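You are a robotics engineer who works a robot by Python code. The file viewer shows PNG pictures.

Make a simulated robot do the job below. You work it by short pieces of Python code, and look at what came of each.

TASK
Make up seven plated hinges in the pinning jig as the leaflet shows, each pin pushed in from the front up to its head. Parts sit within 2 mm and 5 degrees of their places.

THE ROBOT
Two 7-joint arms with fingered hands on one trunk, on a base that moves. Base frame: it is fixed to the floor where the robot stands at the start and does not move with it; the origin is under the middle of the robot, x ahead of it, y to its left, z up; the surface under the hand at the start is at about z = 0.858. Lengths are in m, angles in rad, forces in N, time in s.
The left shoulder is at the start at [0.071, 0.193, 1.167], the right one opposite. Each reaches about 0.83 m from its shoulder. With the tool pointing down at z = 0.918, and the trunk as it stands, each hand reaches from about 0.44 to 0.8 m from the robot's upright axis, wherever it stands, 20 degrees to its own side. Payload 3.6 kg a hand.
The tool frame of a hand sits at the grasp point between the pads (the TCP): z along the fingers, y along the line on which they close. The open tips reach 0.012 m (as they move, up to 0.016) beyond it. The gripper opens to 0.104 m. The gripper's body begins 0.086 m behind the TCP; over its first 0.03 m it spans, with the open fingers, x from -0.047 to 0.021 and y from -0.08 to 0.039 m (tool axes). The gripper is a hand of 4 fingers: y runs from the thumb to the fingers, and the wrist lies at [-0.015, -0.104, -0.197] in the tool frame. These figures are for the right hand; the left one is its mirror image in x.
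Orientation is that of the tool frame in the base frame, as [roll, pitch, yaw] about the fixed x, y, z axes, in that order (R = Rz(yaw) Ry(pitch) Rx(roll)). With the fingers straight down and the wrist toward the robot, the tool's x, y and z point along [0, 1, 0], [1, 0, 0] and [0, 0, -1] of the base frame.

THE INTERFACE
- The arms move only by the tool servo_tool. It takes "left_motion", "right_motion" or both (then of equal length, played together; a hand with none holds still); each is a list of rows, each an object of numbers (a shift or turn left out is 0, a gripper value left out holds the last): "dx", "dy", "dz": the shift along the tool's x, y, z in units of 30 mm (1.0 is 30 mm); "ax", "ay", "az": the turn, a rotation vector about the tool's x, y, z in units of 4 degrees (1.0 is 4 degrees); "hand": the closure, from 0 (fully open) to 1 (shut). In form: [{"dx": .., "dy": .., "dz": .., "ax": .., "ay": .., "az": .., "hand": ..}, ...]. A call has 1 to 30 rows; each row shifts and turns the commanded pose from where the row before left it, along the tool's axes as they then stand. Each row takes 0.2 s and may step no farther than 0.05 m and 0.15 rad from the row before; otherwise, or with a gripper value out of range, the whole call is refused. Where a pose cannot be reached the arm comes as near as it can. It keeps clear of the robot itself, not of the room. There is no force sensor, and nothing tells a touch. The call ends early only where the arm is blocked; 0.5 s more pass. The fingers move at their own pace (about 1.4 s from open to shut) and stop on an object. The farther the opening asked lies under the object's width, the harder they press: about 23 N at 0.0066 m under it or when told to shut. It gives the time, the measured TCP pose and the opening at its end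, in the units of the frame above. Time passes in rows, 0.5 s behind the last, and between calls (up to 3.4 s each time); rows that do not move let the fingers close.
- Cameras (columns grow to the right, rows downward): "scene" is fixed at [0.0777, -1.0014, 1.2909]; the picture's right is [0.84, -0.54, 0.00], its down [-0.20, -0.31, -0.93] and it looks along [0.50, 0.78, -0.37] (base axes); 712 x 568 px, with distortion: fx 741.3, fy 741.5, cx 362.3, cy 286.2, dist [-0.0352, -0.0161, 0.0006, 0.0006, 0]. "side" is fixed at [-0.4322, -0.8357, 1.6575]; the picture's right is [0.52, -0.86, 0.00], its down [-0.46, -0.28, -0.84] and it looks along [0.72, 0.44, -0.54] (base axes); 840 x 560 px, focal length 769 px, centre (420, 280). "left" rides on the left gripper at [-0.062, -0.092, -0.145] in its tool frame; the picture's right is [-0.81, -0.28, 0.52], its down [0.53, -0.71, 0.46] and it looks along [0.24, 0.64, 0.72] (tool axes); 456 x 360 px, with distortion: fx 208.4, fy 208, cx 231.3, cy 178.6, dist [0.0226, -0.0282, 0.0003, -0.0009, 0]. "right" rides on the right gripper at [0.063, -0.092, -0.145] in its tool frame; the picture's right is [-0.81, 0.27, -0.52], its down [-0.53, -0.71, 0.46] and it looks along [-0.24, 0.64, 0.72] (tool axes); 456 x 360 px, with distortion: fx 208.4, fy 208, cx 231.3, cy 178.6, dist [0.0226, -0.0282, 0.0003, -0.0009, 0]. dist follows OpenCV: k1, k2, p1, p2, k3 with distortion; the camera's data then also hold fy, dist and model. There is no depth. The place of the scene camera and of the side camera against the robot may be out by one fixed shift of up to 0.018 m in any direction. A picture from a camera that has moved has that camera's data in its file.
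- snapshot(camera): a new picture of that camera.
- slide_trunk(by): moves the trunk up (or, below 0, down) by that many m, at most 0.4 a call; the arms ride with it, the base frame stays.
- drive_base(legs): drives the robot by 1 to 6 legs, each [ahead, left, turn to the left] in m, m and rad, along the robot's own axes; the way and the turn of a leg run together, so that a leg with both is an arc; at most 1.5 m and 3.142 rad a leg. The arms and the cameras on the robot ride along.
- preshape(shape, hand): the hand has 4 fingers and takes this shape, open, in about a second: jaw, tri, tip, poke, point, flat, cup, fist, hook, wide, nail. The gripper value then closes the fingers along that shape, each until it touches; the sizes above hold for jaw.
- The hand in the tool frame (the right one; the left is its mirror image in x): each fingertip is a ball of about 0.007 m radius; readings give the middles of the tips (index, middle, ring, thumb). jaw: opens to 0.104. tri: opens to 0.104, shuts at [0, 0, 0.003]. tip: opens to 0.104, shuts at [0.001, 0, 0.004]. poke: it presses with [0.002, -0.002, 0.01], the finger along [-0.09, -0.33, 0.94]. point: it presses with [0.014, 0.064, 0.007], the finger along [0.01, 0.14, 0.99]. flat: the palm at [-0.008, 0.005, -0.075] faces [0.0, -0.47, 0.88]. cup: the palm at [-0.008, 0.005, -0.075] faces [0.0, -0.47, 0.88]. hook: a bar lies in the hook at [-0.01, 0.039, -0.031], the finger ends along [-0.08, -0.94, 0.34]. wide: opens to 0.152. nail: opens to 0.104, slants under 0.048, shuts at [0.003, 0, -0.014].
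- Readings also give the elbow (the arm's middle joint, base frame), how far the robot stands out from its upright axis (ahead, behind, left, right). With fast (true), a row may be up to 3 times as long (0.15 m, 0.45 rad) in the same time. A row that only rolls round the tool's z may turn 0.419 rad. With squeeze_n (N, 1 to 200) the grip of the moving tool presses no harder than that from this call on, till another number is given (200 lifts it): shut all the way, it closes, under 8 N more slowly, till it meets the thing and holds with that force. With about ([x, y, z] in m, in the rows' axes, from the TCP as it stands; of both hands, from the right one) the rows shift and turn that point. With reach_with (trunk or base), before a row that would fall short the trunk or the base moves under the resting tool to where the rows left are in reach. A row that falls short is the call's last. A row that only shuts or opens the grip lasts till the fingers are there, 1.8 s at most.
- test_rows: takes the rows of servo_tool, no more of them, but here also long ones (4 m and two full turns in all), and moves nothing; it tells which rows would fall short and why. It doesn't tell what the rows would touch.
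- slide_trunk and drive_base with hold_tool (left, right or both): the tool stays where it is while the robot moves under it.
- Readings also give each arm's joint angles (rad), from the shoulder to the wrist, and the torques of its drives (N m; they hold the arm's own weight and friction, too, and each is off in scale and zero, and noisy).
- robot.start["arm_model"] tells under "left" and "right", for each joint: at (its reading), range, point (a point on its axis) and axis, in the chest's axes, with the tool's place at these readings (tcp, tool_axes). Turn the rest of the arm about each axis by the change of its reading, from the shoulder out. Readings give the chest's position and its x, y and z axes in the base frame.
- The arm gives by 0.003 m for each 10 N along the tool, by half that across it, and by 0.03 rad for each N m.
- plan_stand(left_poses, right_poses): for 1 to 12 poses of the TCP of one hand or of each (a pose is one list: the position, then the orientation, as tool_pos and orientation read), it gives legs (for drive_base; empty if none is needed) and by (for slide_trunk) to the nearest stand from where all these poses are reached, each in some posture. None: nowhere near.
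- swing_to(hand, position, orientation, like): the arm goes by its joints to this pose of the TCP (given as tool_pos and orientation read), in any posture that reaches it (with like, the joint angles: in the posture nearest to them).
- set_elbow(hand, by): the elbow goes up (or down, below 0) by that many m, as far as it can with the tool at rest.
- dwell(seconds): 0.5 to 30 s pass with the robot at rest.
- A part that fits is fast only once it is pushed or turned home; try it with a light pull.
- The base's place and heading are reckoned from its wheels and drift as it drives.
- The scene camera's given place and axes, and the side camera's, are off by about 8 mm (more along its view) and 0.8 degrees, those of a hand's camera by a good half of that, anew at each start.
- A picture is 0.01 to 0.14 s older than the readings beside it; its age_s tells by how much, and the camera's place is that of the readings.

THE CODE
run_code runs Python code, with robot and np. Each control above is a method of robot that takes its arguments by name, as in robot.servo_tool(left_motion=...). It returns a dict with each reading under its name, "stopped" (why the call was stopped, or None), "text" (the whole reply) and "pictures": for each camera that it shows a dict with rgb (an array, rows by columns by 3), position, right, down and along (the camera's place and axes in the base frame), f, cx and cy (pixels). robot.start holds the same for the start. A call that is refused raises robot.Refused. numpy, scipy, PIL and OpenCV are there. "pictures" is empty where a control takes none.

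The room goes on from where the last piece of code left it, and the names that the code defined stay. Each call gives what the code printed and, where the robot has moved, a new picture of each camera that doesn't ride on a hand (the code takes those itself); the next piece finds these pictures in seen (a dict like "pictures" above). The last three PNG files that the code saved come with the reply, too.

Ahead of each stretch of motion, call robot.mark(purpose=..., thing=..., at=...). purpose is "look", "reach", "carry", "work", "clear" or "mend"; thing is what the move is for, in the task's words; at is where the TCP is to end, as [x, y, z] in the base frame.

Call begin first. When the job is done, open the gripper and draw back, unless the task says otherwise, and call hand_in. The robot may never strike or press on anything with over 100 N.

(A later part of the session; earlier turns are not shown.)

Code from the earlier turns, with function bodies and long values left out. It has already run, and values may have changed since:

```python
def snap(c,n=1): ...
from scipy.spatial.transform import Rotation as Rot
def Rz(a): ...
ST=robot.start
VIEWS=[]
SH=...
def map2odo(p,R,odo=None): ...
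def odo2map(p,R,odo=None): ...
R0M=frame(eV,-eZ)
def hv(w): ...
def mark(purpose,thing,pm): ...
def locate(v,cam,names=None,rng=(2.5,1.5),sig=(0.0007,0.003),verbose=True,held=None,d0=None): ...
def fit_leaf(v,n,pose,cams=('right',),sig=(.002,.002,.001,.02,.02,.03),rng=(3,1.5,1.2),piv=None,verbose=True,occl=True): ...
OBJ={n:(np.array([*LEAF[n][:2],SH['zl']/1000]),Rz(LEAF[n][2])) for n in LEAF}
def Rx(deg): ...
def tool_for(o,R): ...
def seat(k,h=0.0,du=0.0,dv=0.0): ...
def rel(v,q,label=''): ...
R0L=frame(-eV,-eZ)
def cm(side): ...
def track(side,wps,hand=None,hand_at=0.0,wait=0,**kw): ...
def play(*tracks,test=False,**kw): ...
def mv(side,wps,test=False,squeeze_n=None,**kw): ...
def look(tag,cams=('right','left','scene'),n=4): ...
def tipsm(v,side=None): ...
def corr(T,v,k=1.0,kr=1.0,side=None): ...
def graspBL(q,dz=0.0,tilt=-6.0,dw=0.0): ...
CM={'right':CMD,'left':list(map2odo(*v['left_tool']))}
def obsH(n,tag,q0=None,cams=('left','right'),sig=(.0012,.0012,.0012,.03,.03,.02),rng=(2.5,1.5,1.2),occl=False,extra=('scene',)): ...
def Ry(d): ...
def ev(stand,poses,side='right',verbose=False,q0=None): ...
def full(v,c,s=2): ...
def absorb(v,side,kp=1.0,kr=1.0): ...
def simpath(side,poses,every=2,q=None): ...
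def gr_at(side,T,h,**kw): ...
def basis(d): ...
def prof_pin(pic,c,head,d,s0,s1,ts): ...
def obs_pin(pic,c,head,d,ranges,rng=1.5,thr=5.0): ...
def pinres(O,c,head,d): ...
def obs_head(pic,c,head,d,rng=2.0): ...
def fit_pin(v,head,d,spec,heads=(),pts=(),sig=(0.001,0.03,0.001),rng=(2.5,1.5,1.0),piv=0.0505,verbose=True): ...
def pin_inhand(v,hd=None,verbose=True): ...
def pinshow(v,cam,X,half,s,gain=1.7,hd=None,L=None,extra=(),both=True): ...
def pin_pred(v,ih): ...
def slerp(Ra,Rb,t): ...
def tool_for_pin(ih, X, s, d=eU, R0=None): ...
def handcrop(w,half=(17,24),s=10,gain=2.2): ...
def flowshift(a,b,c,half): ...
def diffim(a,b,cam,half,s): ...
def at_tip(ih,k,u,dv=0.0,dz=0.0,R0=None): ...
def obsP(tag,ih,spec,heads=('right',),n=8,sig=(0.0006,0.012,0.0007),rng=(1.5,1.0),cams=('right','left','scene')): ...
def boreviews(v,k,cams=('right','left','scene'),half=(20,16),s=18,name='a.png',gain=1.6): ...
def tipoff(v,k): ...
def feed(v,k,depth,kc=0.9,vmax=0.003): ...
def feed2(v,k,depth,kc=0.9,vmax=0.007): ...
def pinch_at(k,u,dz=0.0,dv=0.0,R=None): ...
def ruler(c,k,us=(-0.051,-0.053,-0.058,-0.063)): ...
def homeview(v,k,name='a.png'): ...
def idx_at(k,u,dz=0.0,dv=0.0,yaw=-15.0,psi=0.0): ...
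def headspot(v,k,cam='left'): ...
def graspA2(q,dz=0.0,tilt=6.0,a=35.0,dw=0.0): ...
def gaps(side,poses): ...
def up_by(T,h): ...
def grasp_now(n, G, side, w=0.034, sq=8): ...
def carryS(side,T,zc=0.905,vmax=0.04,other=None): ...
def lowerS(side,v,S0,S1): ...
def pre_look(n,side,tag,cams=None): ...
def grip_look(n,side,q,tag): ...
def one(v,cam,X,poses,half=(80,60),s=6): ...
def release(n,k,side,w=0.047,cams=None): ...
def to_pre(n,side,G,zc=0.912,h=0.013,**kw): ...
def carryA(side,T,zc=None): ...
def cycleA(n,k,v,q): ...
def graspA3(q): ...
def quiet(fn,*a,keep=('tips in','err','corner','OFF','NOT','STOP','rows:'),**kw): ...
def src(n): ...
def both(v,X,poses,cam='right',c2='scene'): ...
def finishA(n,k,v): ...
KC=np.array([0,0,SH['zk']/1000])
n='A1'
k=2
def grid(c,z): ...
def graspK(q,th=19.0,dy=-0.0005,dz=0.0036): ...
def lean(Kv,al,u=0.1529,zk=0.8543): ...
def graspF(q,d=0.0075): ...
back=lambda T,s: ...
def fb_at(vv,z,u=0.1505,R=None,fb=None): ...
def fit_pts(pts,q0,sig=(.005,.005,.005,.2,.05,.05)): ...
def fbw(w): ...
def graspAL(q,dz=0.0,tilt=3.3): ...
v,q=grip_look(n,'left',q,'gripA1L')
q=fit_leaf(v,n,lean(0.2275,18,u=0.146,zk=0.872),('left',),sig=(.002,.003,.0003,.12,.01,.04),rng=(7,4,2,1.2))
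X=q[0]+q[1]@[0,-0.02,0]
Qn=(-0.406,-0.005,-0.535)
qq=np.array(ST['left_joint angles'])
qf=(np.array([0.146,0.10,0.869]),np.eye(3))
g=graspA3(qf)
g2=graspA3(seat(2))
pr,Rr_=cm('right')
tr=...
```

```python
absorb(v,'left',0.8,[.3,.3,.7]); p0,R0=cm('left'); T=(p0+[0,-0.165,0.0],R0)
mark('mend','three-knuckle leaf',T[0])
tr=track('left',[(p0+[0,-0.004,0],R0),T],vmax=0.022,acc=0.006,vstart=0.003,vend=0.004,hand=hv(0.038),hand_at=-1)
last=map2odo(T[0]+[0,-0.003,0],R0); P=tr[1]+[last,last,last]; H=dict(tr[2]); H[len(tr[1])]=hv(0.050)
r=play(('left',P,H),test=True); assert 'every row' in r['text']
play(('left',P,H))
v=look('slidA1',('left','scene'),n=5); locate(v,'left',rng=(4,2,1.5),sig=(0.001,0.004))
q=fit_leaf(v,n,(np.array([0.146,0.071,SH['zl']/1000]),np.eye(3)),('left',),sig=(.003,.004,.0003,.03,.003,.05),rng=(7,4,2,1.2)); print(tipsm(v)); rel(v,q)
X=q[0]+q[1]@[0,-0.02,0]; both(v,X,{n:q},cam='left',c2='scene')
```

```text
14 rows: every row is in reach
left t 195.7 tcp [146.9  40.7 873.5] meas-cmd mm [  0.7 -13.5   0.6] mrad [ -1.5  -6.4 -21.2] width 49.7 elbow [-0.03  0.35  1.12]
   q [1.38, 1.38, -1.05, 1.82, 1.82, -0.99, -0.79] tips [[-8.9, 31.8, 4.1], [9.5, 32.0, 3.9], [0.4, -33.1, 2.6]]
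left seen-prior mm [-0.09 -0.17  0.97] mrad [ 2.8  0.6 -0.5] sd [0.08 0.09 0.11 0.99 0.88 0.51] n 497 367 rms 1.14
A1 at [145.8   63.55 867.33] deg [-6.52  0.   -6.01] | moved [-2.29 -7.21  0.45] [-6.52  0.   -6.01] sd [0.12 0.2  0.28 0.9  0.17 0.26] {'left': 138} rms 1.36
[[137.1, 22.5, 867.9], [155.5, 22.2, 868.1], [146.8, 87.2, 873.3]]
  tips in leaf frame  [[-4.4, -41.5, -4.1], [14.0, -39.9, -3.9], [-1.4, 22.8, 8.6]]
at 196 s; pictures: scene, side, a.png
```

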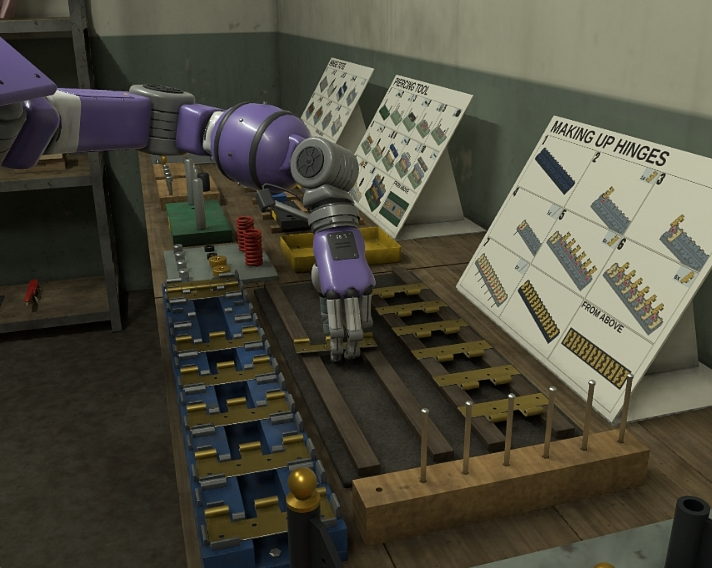

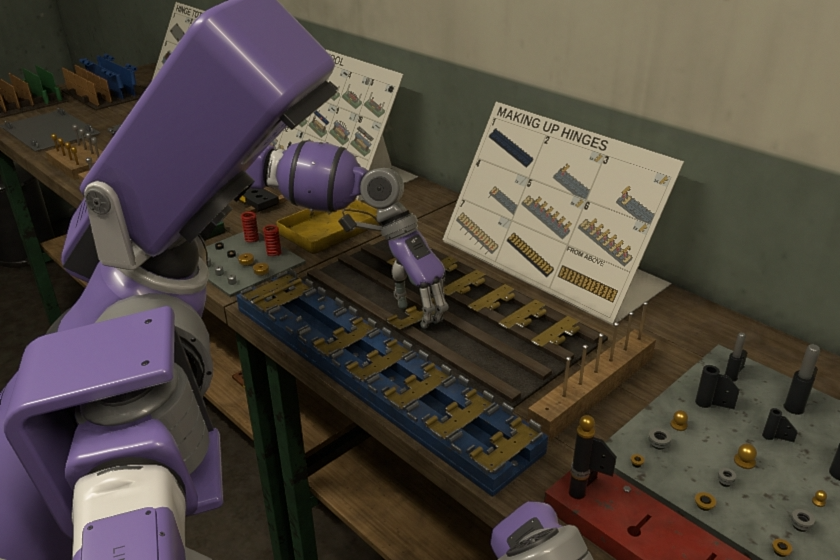

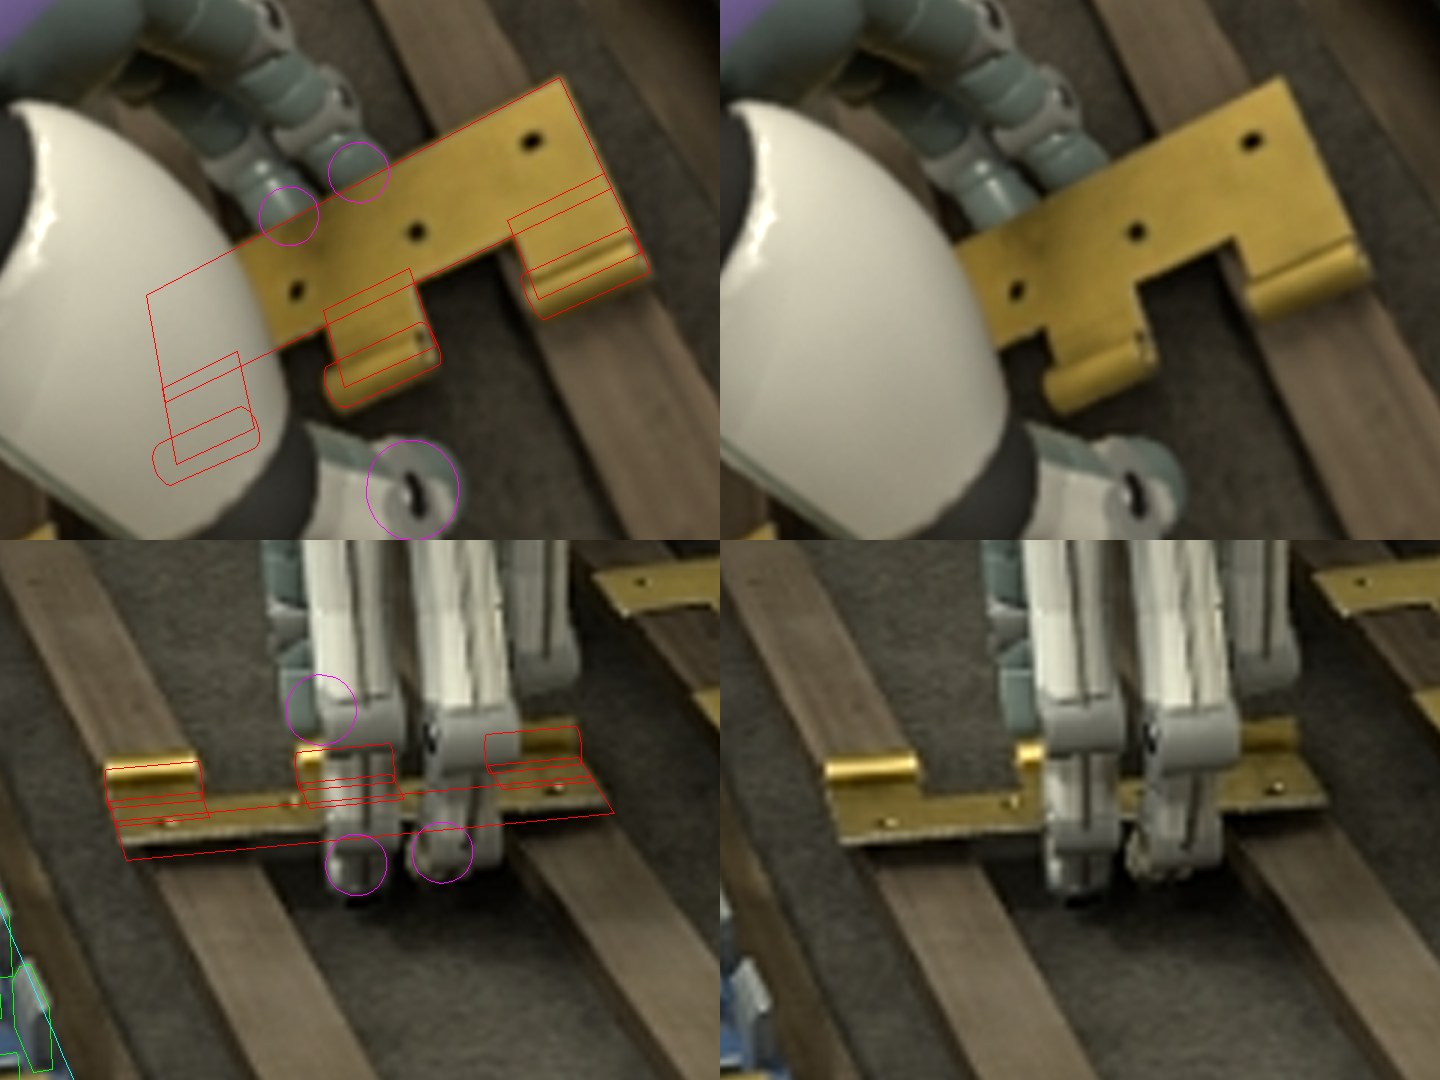

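```python
absorb(v,'left',0.8,[.3,.3,.7]); fb=np.array([0.0003,0.0319,0.004]); p0,R0=cm('left'); b0=p0+R0@fb; print(b0)
seq=[(-1,-0.3,1),(-2.5,-0.3,-2),(-4,1.0,-4.5),(-5.5,3.5,-7),(-7,6.5,-9.5),(-8.5,9.5,-12)]
W=[fb_at(b0[1]+a/1000,b0[2]+b/1000,b0[0],Rx(t)@R0L,fb) for a,b,t in seq]
print([np.round((w[0]+w[1]@[0,-0.0331,0.0026])*1000,1).tolist() for w in W])
mark('clear','three-knuckle leaf',W[-1][0])
play(('left',[map2odo(*w) for w in W],{}))
v=look('offA1',('left','scene'),n=5); locate(v,'left',rng=(4,2,1.5),sig=(0.001,0.004))
q=fit_leaf(v,n,(np.array([0.146,0.063,SH['zl']/1000]),Rz(-0.09)),('left',),sig=(.003,.004,.0003,.03,.003,.05),rng=(7,4,2,1.2)); print(tipsm(v)); rel(v,q)
X=q[0]+q[1]@[0,-0.02,0]; both(v,X,{n:q},cam='left',c2='scene')
```

```text
[0.14635168 0.0224065  0.86785773]
[[146.1, 86.4, 870.1], [146.1, 84.9, 866.7], [146.1, 83.3, 865.2], [146.1, 81.6, 864.8], [146.1, 79.7, 865.0], [146.1, 77.8, 865.2]]
left t 197.2 tcp [146.3  33.4 877. ] meas-cmd mm [  0.3 -12.6   2.4] mrad [  6.7  -4.7 -21.8] width 50.2 elbow [-0.04  0.36  1.13]
   q [1.24, 1.46, -1.02, 1.77, 2.22, -0.79, -1.17] tips [[-8.9, 31.8, 4.1], [9.5, 32.0, 3.9], [0.4, -33.1, 2.6]]
left seen-prior mm [0.45 1.14 2.17] mrad [ 9.1 -2.4 -1.7] sd [0.07 0.11 0.1  0.96 0.77 0.6 ] n 435 358 rms 1.17
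A1 at [145.5   66.78 869.32] deg [ 0.47  0.03 -5.07] | moved [-0.47  3.77  0.01] [0.47 0.01 0.09] sd [0.13 0.26 0.27 0.54 0.17 0.3 ] {'left': 125} rms 0.86
[[137.5, 15.1, 879.1], [155.9, 14.9, 879.4], [147.0, 79.0, 867.7]]
  tips in leaf frame  [[-3.4, -52.1, 10.2], [14.9, -50.7, 10.5], [0.4, 12.3, -1.7]]
at 197 s; pictures: scene, side, a.png
```

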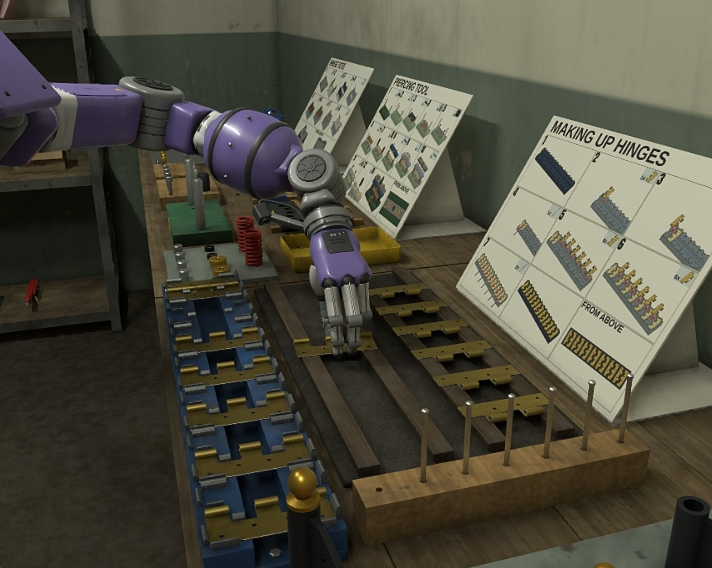

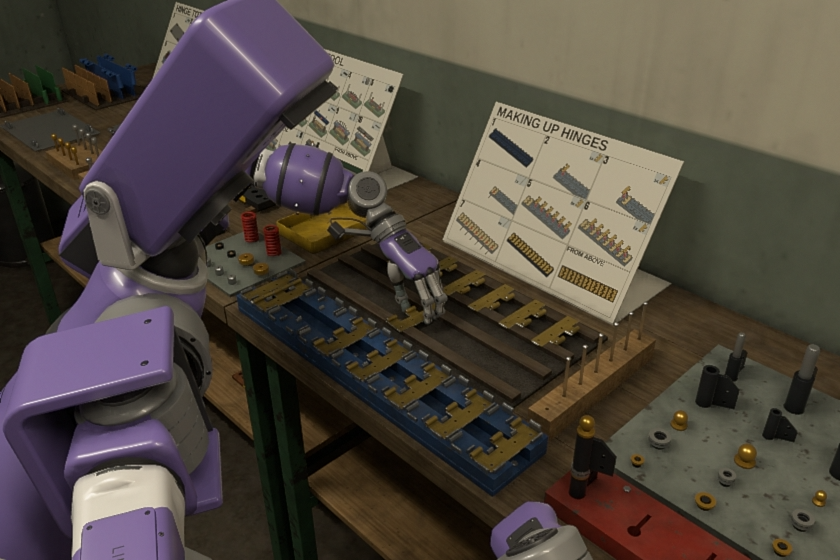

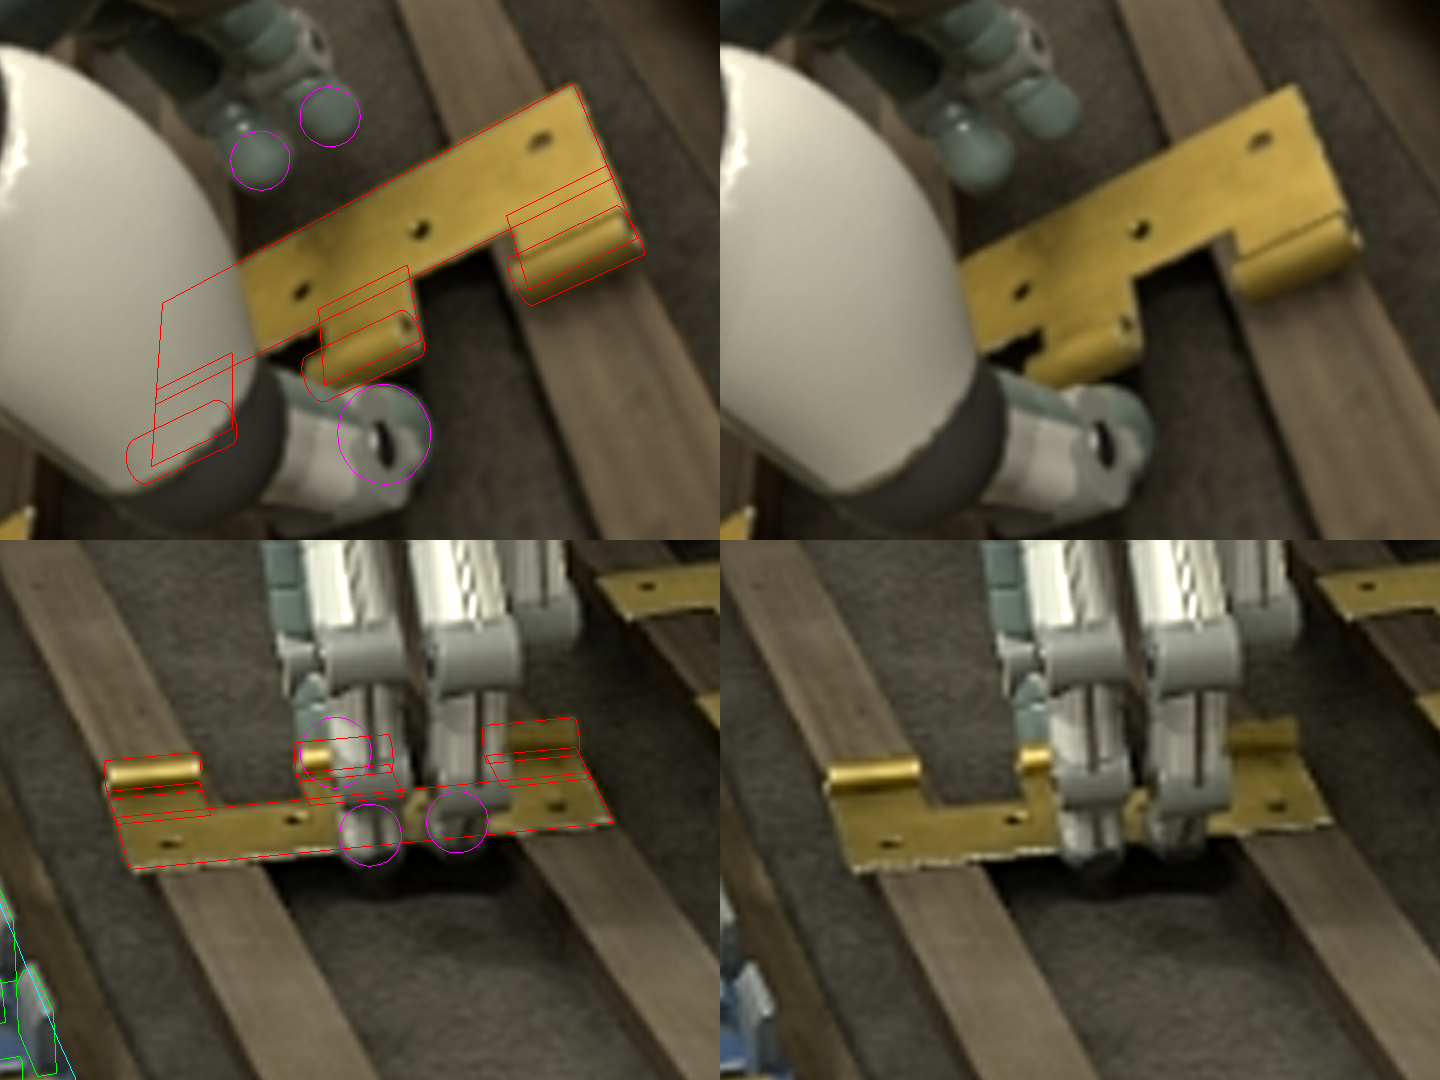

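```python
q=(np.r_[q[0][:2],SH['zl']/1000],Rz(Rot.from_matrix(q[1]).as_rotvec()[2])); OBJ['A1']=q; absorb(v,'left',0.7,[.3,.3,.7])
vr=look('parkR',('right',),n=5); locate(vr,'right',rng=(8,5,3,1.5),sig=(0.008,0.012)); full(vr,'right').save('a.png')
```

```text
right seen-prior mm [2.09 4.83 3.92] mrad [ 0.3 -1.5 -0. ] sd [ 5.69  4.76  4.53 10.32 10.22 10.32] n 13 21 rms 0.90
at 197 s; pictures: a.png
```

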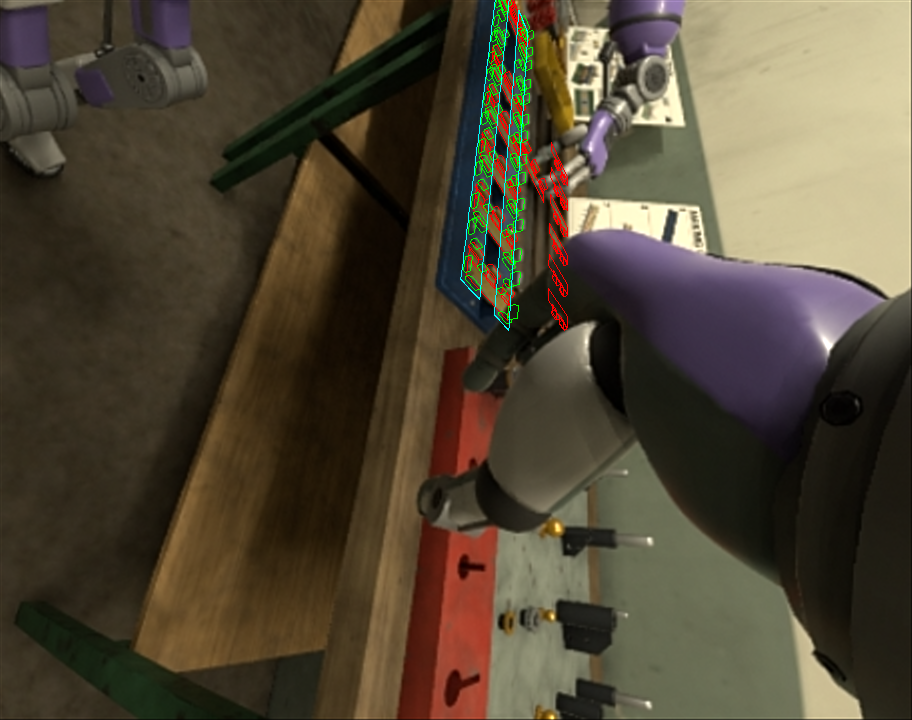

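```python
pr,Rr_=cm('right'); CM['right'][0],CM['right'][1]=map2odo(pr+[0.006,0.0075,0],Rz(0.005)@Rr_); pr,Rr_=cm('right')
g=graspA3(OBJ['A1']); g2=graspA3(seat(2))
trR=track('right',[(np.array([-0.085,-0.27,0.995]),slerp(Rr_,g[1],0.5)),(g[0]+[-0.025,-0.025,0.06],g[1]),up_by(g,0.019)],vmax=0.047,acc=0.014,blend=0.012,hand=hv(0.047),hand_at=-1)
GB=graspBL(OBJ['B2'],dz=0.0004); p0,R0=cm('left')
trL=track('left',[(p0+[0,0.005,0.004],R0),(p0+[0,0.008,0.04],R0),(np.r_[GB[0][:2],0.908],GB[1]),up_by(GB,0.014)],vmax=0.04,acc=0.012,blend=0.005,vstart=0.004)
print(len(trR[1]),len(trL[1]),gaps('right',trR[1])); simpath('right',trR[1],every=3); simpath('left',trL[1],every=4)
keep=[x.copy() for x in CM['right']]; CM['right'][0],CM['right'][1]=trR[1][-1]
t2=track('right',[g,up_by(g,0.05),up_by(g2,0.03),g2],vmax=0.045); CM['right'][0],CM['right'][1]=keep
r=play(('right',trR[1]+t2[1],{}),trL,test=True); print(r['text'][:600])
```

```text
19 11 {'post': 116, 'pins': 164}
0 tcp [-193 -493  990] wrist [-309 -563 1168] elbow [-585 -484 1160] m 0.56 e 0.0000 [ 2.13  1.6  -1.6   1.96  2.23 -1.08 -1.75]
3 tcp [-147 -398  992] wrist [-263 -477 1166] elbow [-550 -500 1158] m 0.33 e 0.0000 [ 2.    1.48 -1.47  2.19  2.09 -0.89 -1.47]
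6 tcp [ -89 -278  995] wrist [-204 -369 1162] elbow [-452 -519 1144] m 0.18 e 0.0000 [ 1.94  1.16 -1.41  2.33  1.71 -0.76 -0.95]
9 tcp [ -15 -168  974] wrist [-130 -269 1137] elbow [-317 -490 1113] m 0.30 e 0.0000 [ 1.88  0.71 -1.44  2.22  1.29 -0.76 -0.55]
12 tcp [ 59 -59 951] wrist [ -54 -169 1109] elbow [-216 -408 1079] m 0.60 e 0.0000 [ 1.8   0.28 -1.45  1.92  1.1  -0.78 -0.47]
15 tcp [121  29 926] wrist [  10  -87 1081] elbow [-165 -318 1063] m 0.35 e 0.0000 [ 1.75 -0.05 -1.47  1.53  1.09 -0.71 -0.58]
18 tcp [142  50 892] wrist [  31  -66 1047] elbow [-160 -285 1046] m 0.25 e 0.0000 [ 1.68 -0.15 -1.49  1.35  1.1  -0.65 -0.69]
0 tcp [146  52 883] wrist [ 161  194 1054] elbow [ -51  371 1136] m 0.58 e 0.0000 [ 1.21  1.51 -1.    1.77  2.29 -0.8  -1.22]
4 tcp [206 121 913] wrist [ 221  255 1090] elbow [ -43  364 1132] m 0.57 e 0.0000 [ 1.26  1.47 -0.89  1.45  2.3  -1.12 -1.32]
8 tcp [280 202 907] wrist [ 295  327 1092] elbow [   7  303 1102] m 0.45 e 0.0000 [ 1.49  1.19 -0.8   0.75  2.02 -1.55 -1.56]
10 tcp [281 204 888] wrist [ 296  328 1073] elbow [   9  297 1094] m 0.46 e 0.0000 [ 1.46  1.16 -0.79  0.7   2.01 -1.54 -1.6 ]
29 rows: every row is in reach
every row is in reach
left fingertips at the last pose, as now bent (base frame): [[0.651, -0.185, 0.885], [0.668, -0.19, 0.885], [0.696, -0.15, 0.94], [0.677, -0.125, 0.879]]
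right fingertips at the last pose, as now bent (base frame): [[0.396, -0.092, 0.892], [0.365, -0.125, 0.934], [0.371, -0.132, 0.95], [0.38, -0.151, 0.884]]
at 197 s; pictures: scene, side
```

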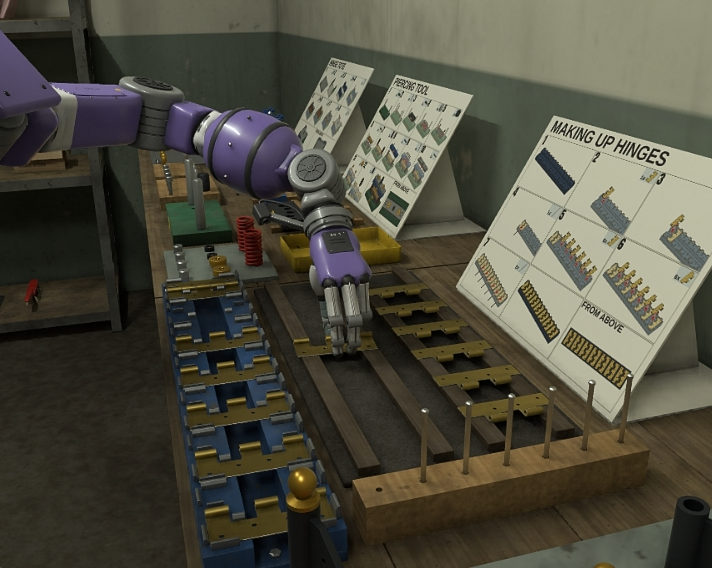

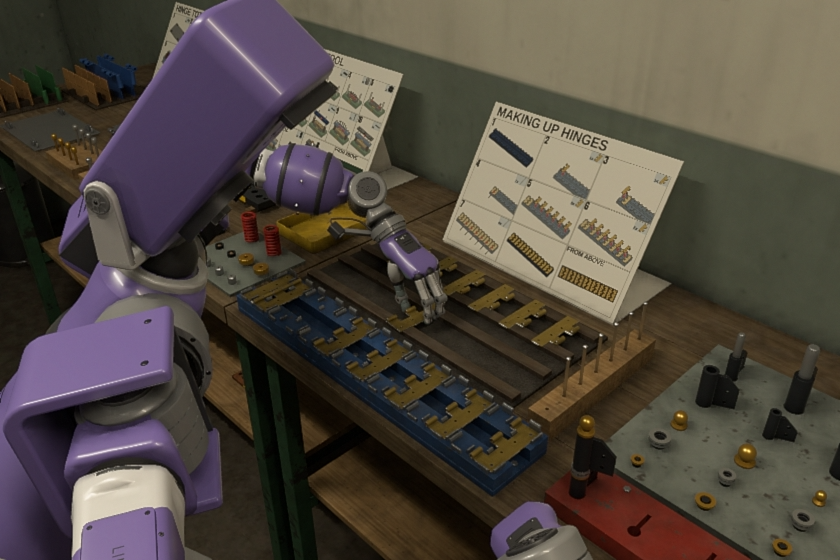

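```python
HS='right'; mark('reach','three-knuckle leaf',g[0])
play(trR,trL,squeeze_n=8)
v=look('preA1R',('right','left','scene'),n=5); locate(v,'right',rng=(7,4,2,1.5),sig=(0.003,0.006)); locate(v,'left',rng=(4,2,1.5),sig=(0.002,0.005))
q=fit_leaf(v,n,OBJ[n],('right',),sig=(.001,.001,.0002,.002,.002,.015),rng=(3,2,1.2)); rel(v,q)
X=q[0]+q[1]@[0,-0.02,0]; both(v,X,{n:q})
```

```text
right t 201.4 tcp [143.1  40.8 895.8] meas-cmd mm [ 1.2 -9.4  4. ] mrad [  1.7  -0.1 -22.6] width 47.3 elbow [-0.15 -0.3   1.08]
   q [1.79, -0.13, -1.62, 1.37, 1.14, -0.55, -0.56] tips [[-0.3, 30.5, 3.2], [-9.2, -4.0, -47.0], [0.9, -31.1, 2.9]]
left t 201.4 tcp [282.2 187.  884.1] meas-cmd mm [  1.3 -16.7  -4.1] mrad [ -4.   -5.6 -17.2] width 49.7 elbow [0.01 0.29 1.1 ]
   q [1.49, 1.16, -0.87, 0.74, 2.07, -1.5, -1.6] tips [[-8.9, 31.8, 4.1], [9.5, 32.0, 3.9], [0.4, -33.1, 2.6]]
right seen-prior mm [1.77 3.11 3.53] mrad [ 1.6  2.2 -0. ] sd [0.07 0.1  0.1  1.2  0.91 0.63] n 415 195 rms 1.16
left seen-prior mm [-1.07 -0.52 -3.06] mrad [-3.3 -3.2  3.1] sd [0.15 0.24 0.35 1.28 1.29 1.06] n 62 489 rms 1.11
A1 at [145.36  66.73 869.1 ] deg [-0.01 -0.01 -4.99] | moved [-0.11 -0.05 -0.04] [-0.01 -0.01  0.08] sd [0.28 0.2  0.18 0.11 0.11 0.3 ] {'right': 108} rms 0.85
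  tips in leaf frame  [[1.6, 17.1, 27.8], [-19.8, -23.1, 69.1], [0.4, -44.0, 19.3]]
at 201 s; pictures: scene, side, a.png
```

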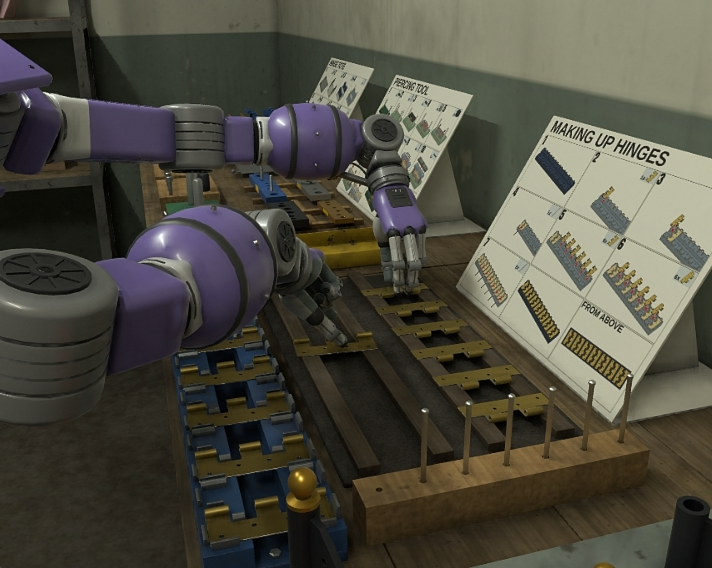

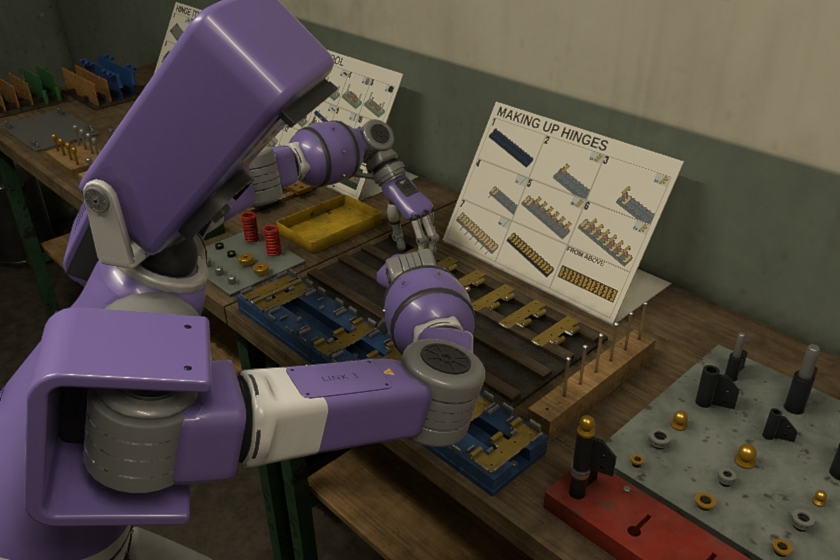

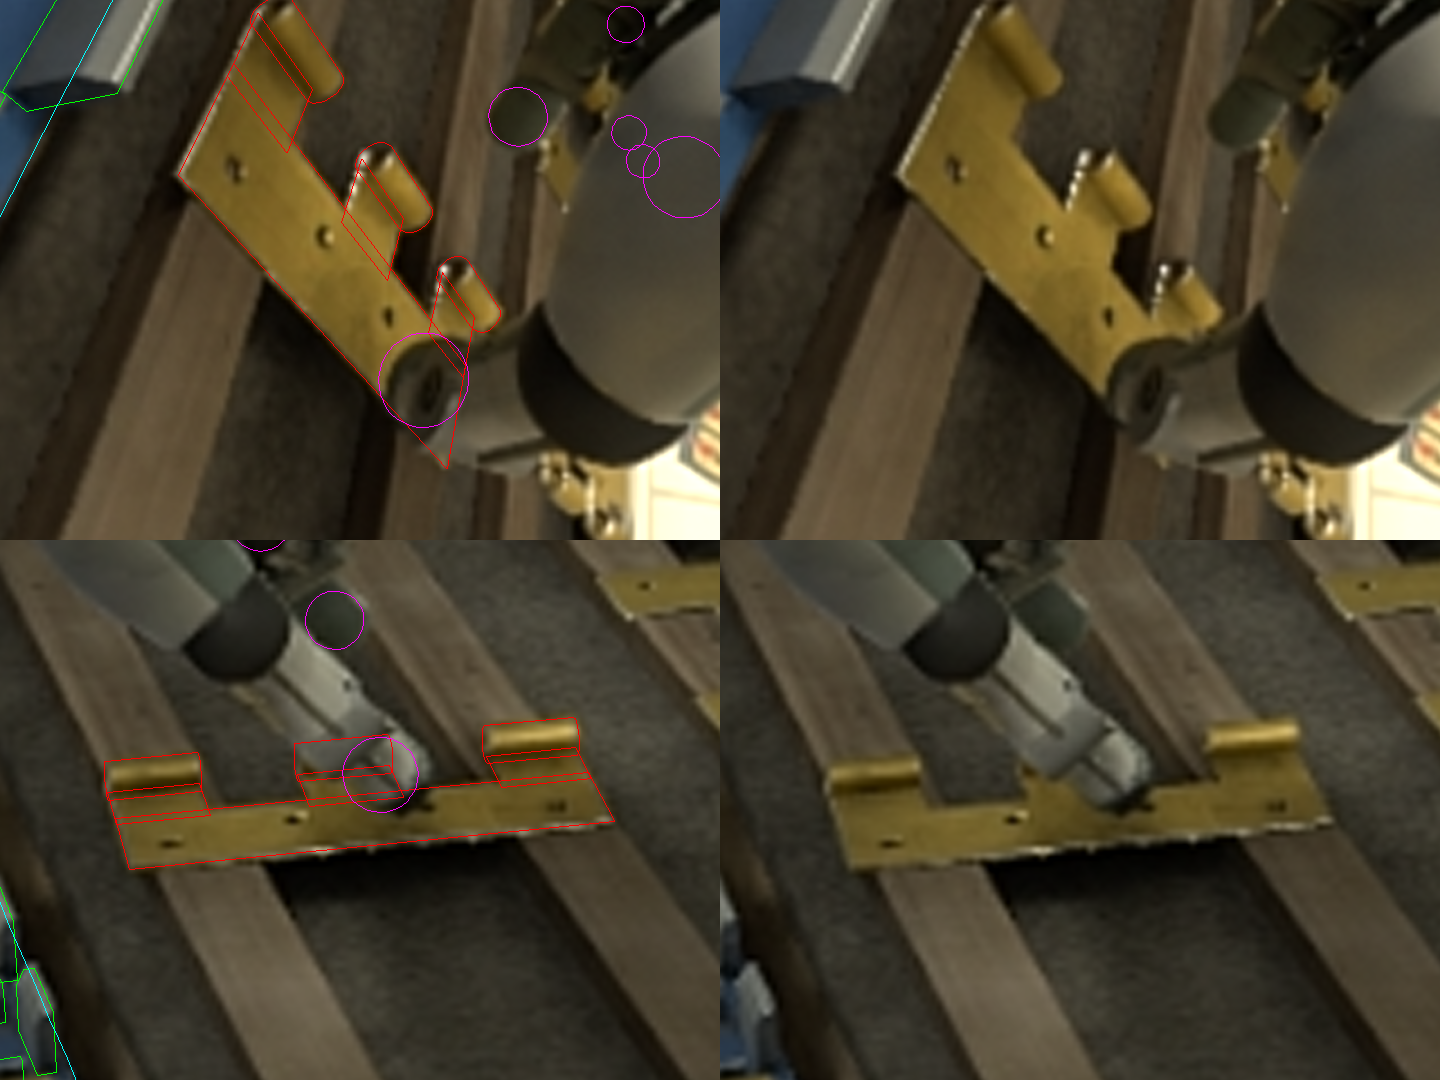

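```python
r=robot.snapshot(camera='right'); print({k_:r[k_] for k_ in r if k_ in('time_s','right_tool_pos','left_tool_pos','chest position','chest axes')}, ST['right_tool_pos'],ST['left_tool_pos'],ST['chest position'],ST['chest axes'])
v=look('preA1R2',('right','left'),n=5); locate(v,'right',rng=(7,4,2,1.5),sig=(0.003,0.006)); locate(v,'left',rng=(4,2,1.5),sig=(0.002,0.005))
for vv in VIEWS[-16:]:
    if 'st' in vv: print(vv['tag'],vv['st']['chest position'],np.round(vv['st']['chest axes'],4).tolist())
```

```text
{} [0.4959, -0.2625, 0.8958] [0.6672, -0.1558, 0.8841] [-0.0084, -0.2035, 1.1708] [[0.6162, -0.6246, -0.4798], [0.7119, 0.7022, 0.0], [0.3369, -0.3416, 0.8774]]
right seen-prior mm [1.78 3.12 3.52] mrad [1.8 2.2 0. ] sd [0.07 0.1  0.1  1.21 0.91 0.64] n 411 191 rms 1.19
left seen-prior mm [-1.05 -0.53 -3.09] mrad [-3.4 -3.   3.1] sd [0.15 0.24 0.34 1.25 1.28 1.06] n 65 496 rms 1.10
preA1 [-0.115, -0.0918, 1.1743] [[0.849, -0.2295, -0.476], [0.261, 0.9653, 0.0], [0.4595, -0.1242, 0.8794]]
gripA1 [-0.115, -0.0918, 1.1742] [[0.8489, -0.2295, -0.4761], [0.261, 0.9653, 0.0], [0.4596, -0.1242, 0.8794]]
pushA1 [-0.1149, -0.0919, 1.1743] [[0.8489, -0.2295, -0.4761], [0.261, 0.9653, 0.0], [0.4596, -0.1243, 0.8794]]
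standB [-0.0078, -0.2037, 1.173] [[0.6165, -0.625, -0.4788], [0.7119, 0.7023, -0.0002], [0.3364, -0.3407, 0.8779]]
preScoop [-0.0079, -0.2039, 1.173] [[0.6165, -0.625, -0.4788], [0.7119, 0.7023, -0.0001], [0.3363, -0.3408, 0.8779]]
scoop [-0.0078, -0.204, 1.173] [[0.6165, -0.625, -0.4789], [0.7119, 0.7023, 0.0], [0.3363, -0.3409, 0.8779]]
pinchF [-0.008, -0.204, 1.173] [[0.6165, -0.625, -0.4788], [0.7119, 0.7023, 0.0], [0.3362, -0.3409, 0.8779]]
liftF [-0.0079, -0.204, 1.173] [[0.6165, -0.625, -0.4789], [0.7119, 0.7023, 0.0], [0.3363, -0.3409, 0.8779]]
laidF [-0.008, -0.2039, 1.173] [[0.6165, -0.625, -0.4788], [0.7119, 0.7023, 0.0], [0.3362, -0.3409, 0.8779]]
preA1L [-0.008, -0.2039, 1.173] [[0.6165, -0.625, -0.4788], [0.7119, 0.7023, 0.0], [0.3362, -0.3408, 0.8779]]
gripA1L [-0.008, -0.2039, 1.173] [[0.6165, -0.625, -0.4788], [0.7119, 0.7023, 0.0], [0.3362, -0.3409, 0.8779]]
slidA1 [-0.0075, -0.2046, 1.169] [[0.6153, -0.6238, -0.4819], [0.7119, 0.7022, 0.0], [0.3384, -0.3431, 0.8762]]
offA1 [-0.0078, -0.2042, 1.169] [[0.6155, -0.624, -0.4815], [0.7119, 0.7023, 0.0], [0.3382, -0.3428, 0.8764]]
parkR [-0.0078, -0.2042, 1.169] [[0.6155, -0.624, -0.4815], [0.7119, 0.7023, 0.0], [0.3382, -0.3428, 0.8764]]
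preA1R [-0.0084, -0.2035, 1.1708] [[0.6162, -0.6246, -0.4798], [0.7119, 0.7022, 0.0], [0.3369, -0.3416, 0.8774]]
preA1R2 [-0.0084, -0.2035, 1.1708] [[0.6162, -0.6246, -0.4798], [0.7119, 0.7022, 0.0], [0.3369, -0.3416, 0.8774]]
at 201 s; pictures: none, as the robot has not moved
```

```python
absorb(v,'right',0.95,[.3,.3,.7]); OBJ[n]=(np.r_[q[0][:2],SH['zl']/1000],q[1])
mv('right',[up_by(graspA3(OBJ[n]),0.009)],vmax=0.008,vstart=0.005,vend=0.003)
v,q=pre_look(n,'right','preA1R3')
assert np.abs(v['right_d'][:3]).max()<0.004
grasp_now(n,corr(graspA3(q),v,0.9,0.0),'right')
v,q=grip_look(n,'right',q,'grip'+n); one(v,'right',q[0]+[0,-0.018,0],{n:q})
```

```text
right t 202.0 tcp [140.6  36.4 881.8] meas-cmd mm [ -1.2 -13.8   0. ] mrad [  1.9   0.1 -23.9] width 47.3 elbow [-0.16 -0.3   1.07]
   q [1.77, -0.12, -1.63, 1.36, 1.12, -0.53, -0.57] tips [[-0.3, 30.5, 3.2], [-9.2, -4.0, -47.0], [0.9, -31.1, 2.9]]
right seen-prior mm [ 0.27 -0.36 -0.58] mrad [ 1.2  2.  -1.8] sd [0.07 0.12 0.1  1.04 0.86 0.65] n 425 155 rms 1.24
A1 at [144.97  66.65 869.1 ] deg [ 0.01 -0.01 -5.12] | moved [-0.44 -0.08 -0.05] [ 0.01 -0.   -0.13] sd [0.34 0.24 0.17 0.11 0.11 0.32] {'right': 84} rms 1.01
  tips in leaf frame  [[0.6, 13.6, 13.7], [-20.8, -26.7, 55.0], [-0.5, -47.5, 5.2]]
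right t 204.0 tcp [141.3  36.6 872.6] meas-cmd mm [  0.3 -13.8  -0.7] mrad [  0.    0.4 -21.8] width 38.4 elbow [-0.16 -0.3   1.06]
   q [1.75, -0.12, -1.64, 1.35, 1.11, -0.52, -0.58] tips [[-0.4, 26.0, 4.7], [-8.5, -3.9, -52.5], [-1.6, -25.4, 2.9]]
right seen-prior mm [ 0.6  -0.34 -0.79] mrad [-0.8  2.  -1.6] sd [0.07 0.13 0.1  1.16 0.88 0.71] n 384 68 rms 1.35
A1 at [144.64  66.25 869.46] deg [ 0.86  0.02 -4.91] | moved [-0.26 -0.4   0.06] [ 0.86 -0.    0.21] sd [0.7  0.49 0.38 0.51 0.33 0.57] {'right': 64} rms 1.13
  tips in leaf frame  [[1.6, 10.0, 2.7], [-24.7, -25.5, 50.4], [1.3, -41.4, -1.1]]
  in hand [ 1.73 15.82  5.04] [ 6.29 34.95 -2.31]
at 204 s; pictures: scene, side, a.png
```

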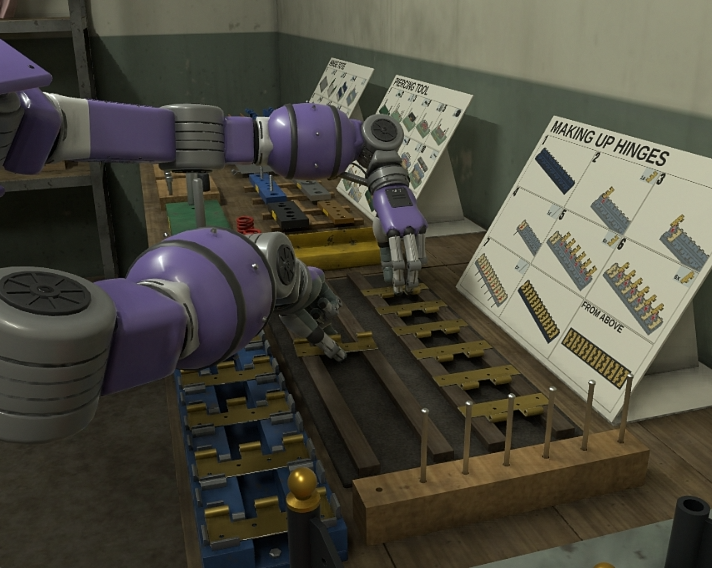

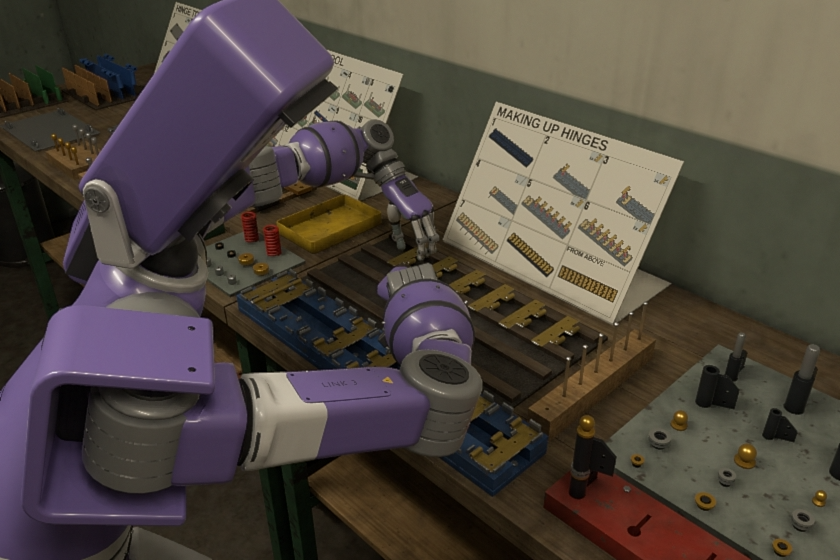

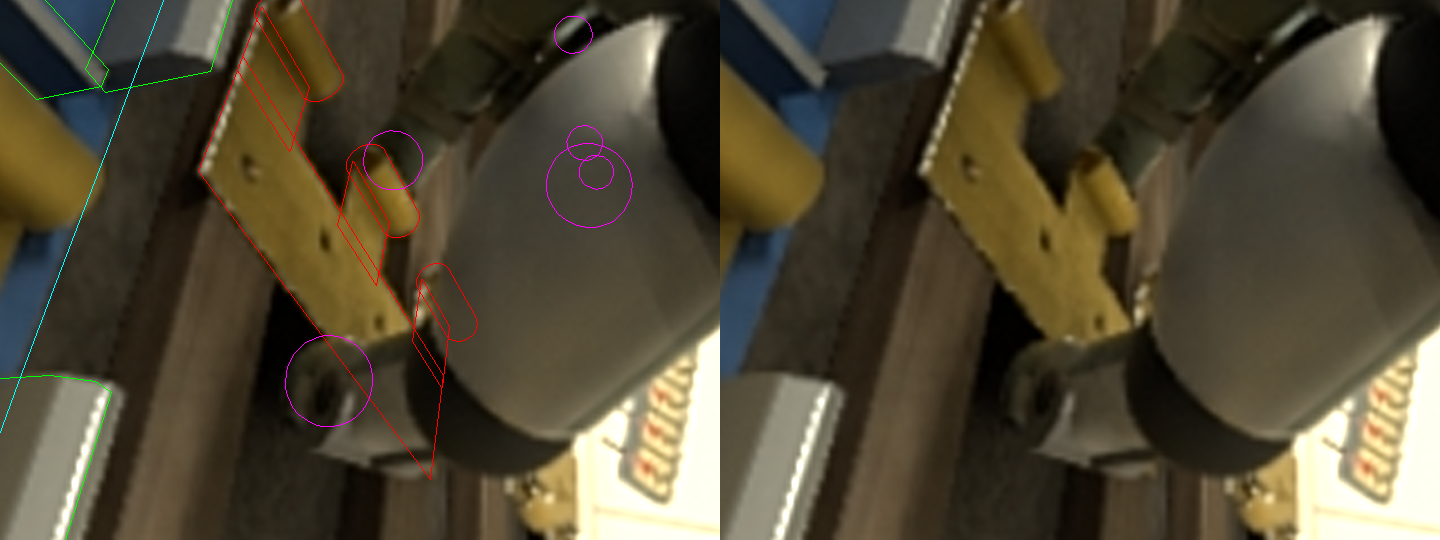

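```python
absorb(v,'right',0.9,[.3,.3,.7]); mark('carry','three-knuckle leaf',tool_for(*seat(k))[0])
def carryH(side,T,dz=0.0145,vmax=0.04):
    p0,R0=cm(side); zt=T[0][2]+dz; dr=(T[0]-p0)[:2]; dr/=np.linalg.norm(dr)
    return track(side,[(p0+[0,0,0.02],R0),(np.r_[p0[:2]+0.016*dr,zt],R0),(np.r_[T[0][:2]-0.014*dr,zt],T[1]),T],vmax=vmax,blend=0.006,acc=0.013,vstart=0.005,vend=0.005)
tr=carryH('right',tool_for(*seat(k,0.0145))); print([np.round(odo2map(*p)[0]*1000).tolist() for p in tr[1]])
r=play(tr,test=True); assert 'every row' in r['text']
play(tr)
v,q=obsH(n,'hov'+n,cams=('right',),sig=(.0007,.0007,.001,.04,.03,.015),rng=(3,1.5,1.2))
print('err',np.round((q[0]-seat(k,0.0145)[0])*1000,2)); one(v,'right',q[0]+[0,-0.018,0],{n:q})
```

```text
[[142.0, 50.0, 883.0], [136.0, 55.0, 904.0], [114.0, 71.0, 917.0], [83.0, 94.0, 917.0], [54.0, 116.0, 917.0], [31.0, 134.0, 917.0], [13.0, 147.0, 917.0], [3.0, 155.0, 909.0], [-2.0, 158.0, 903.0]]
9 rows: every row is in reach
right t 206.3 tcp [  0.9 146.6 903.7] meas-cmd mm [  2.5 -11.6   0.8] mrad [  0.4   0.1 -18.7] width 38.4 elbow [-0.16 -0.26  1.03]
   q [1.6, -0.22, -1.61, 1.79, 0.62, -0.91, -0.13] tips [[-0.1, 26.1, 4.2], [-9.4, -2.8, -54.4], [-1.6, -26.4, 2.4]]
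right seen-prior mm [-0.9  -1.62 -0.18] mrad [ 2.9 -3.   0.9] sd [0.19 0.11 0.15 1.16 1.22 1.17] n 144 200 rms 0.87
A1 at [ -0.98 172.8  899.02] deg [ 0.34 -1.18 -0.1 ] | moved [-0.13 -0.05 -0.57] [ 0.17 -1.01 -0.15] sd [0.49 0.42 0.33 0.51 0.41 0.59] {'right': 82} rms 0.63
  tips in leaf frame  [[1.2, 10.1, 3.4], [-24.0, -24.5, 53.6], [1.1, -42.4, -0.2]]
  in hand [ 2.08 15.71  5.4 ] [ 6.15 33.94 -2.16]
err [-0.98 -1.66 -0.63]
at 206 s; pictures: scene, side, a.png
```

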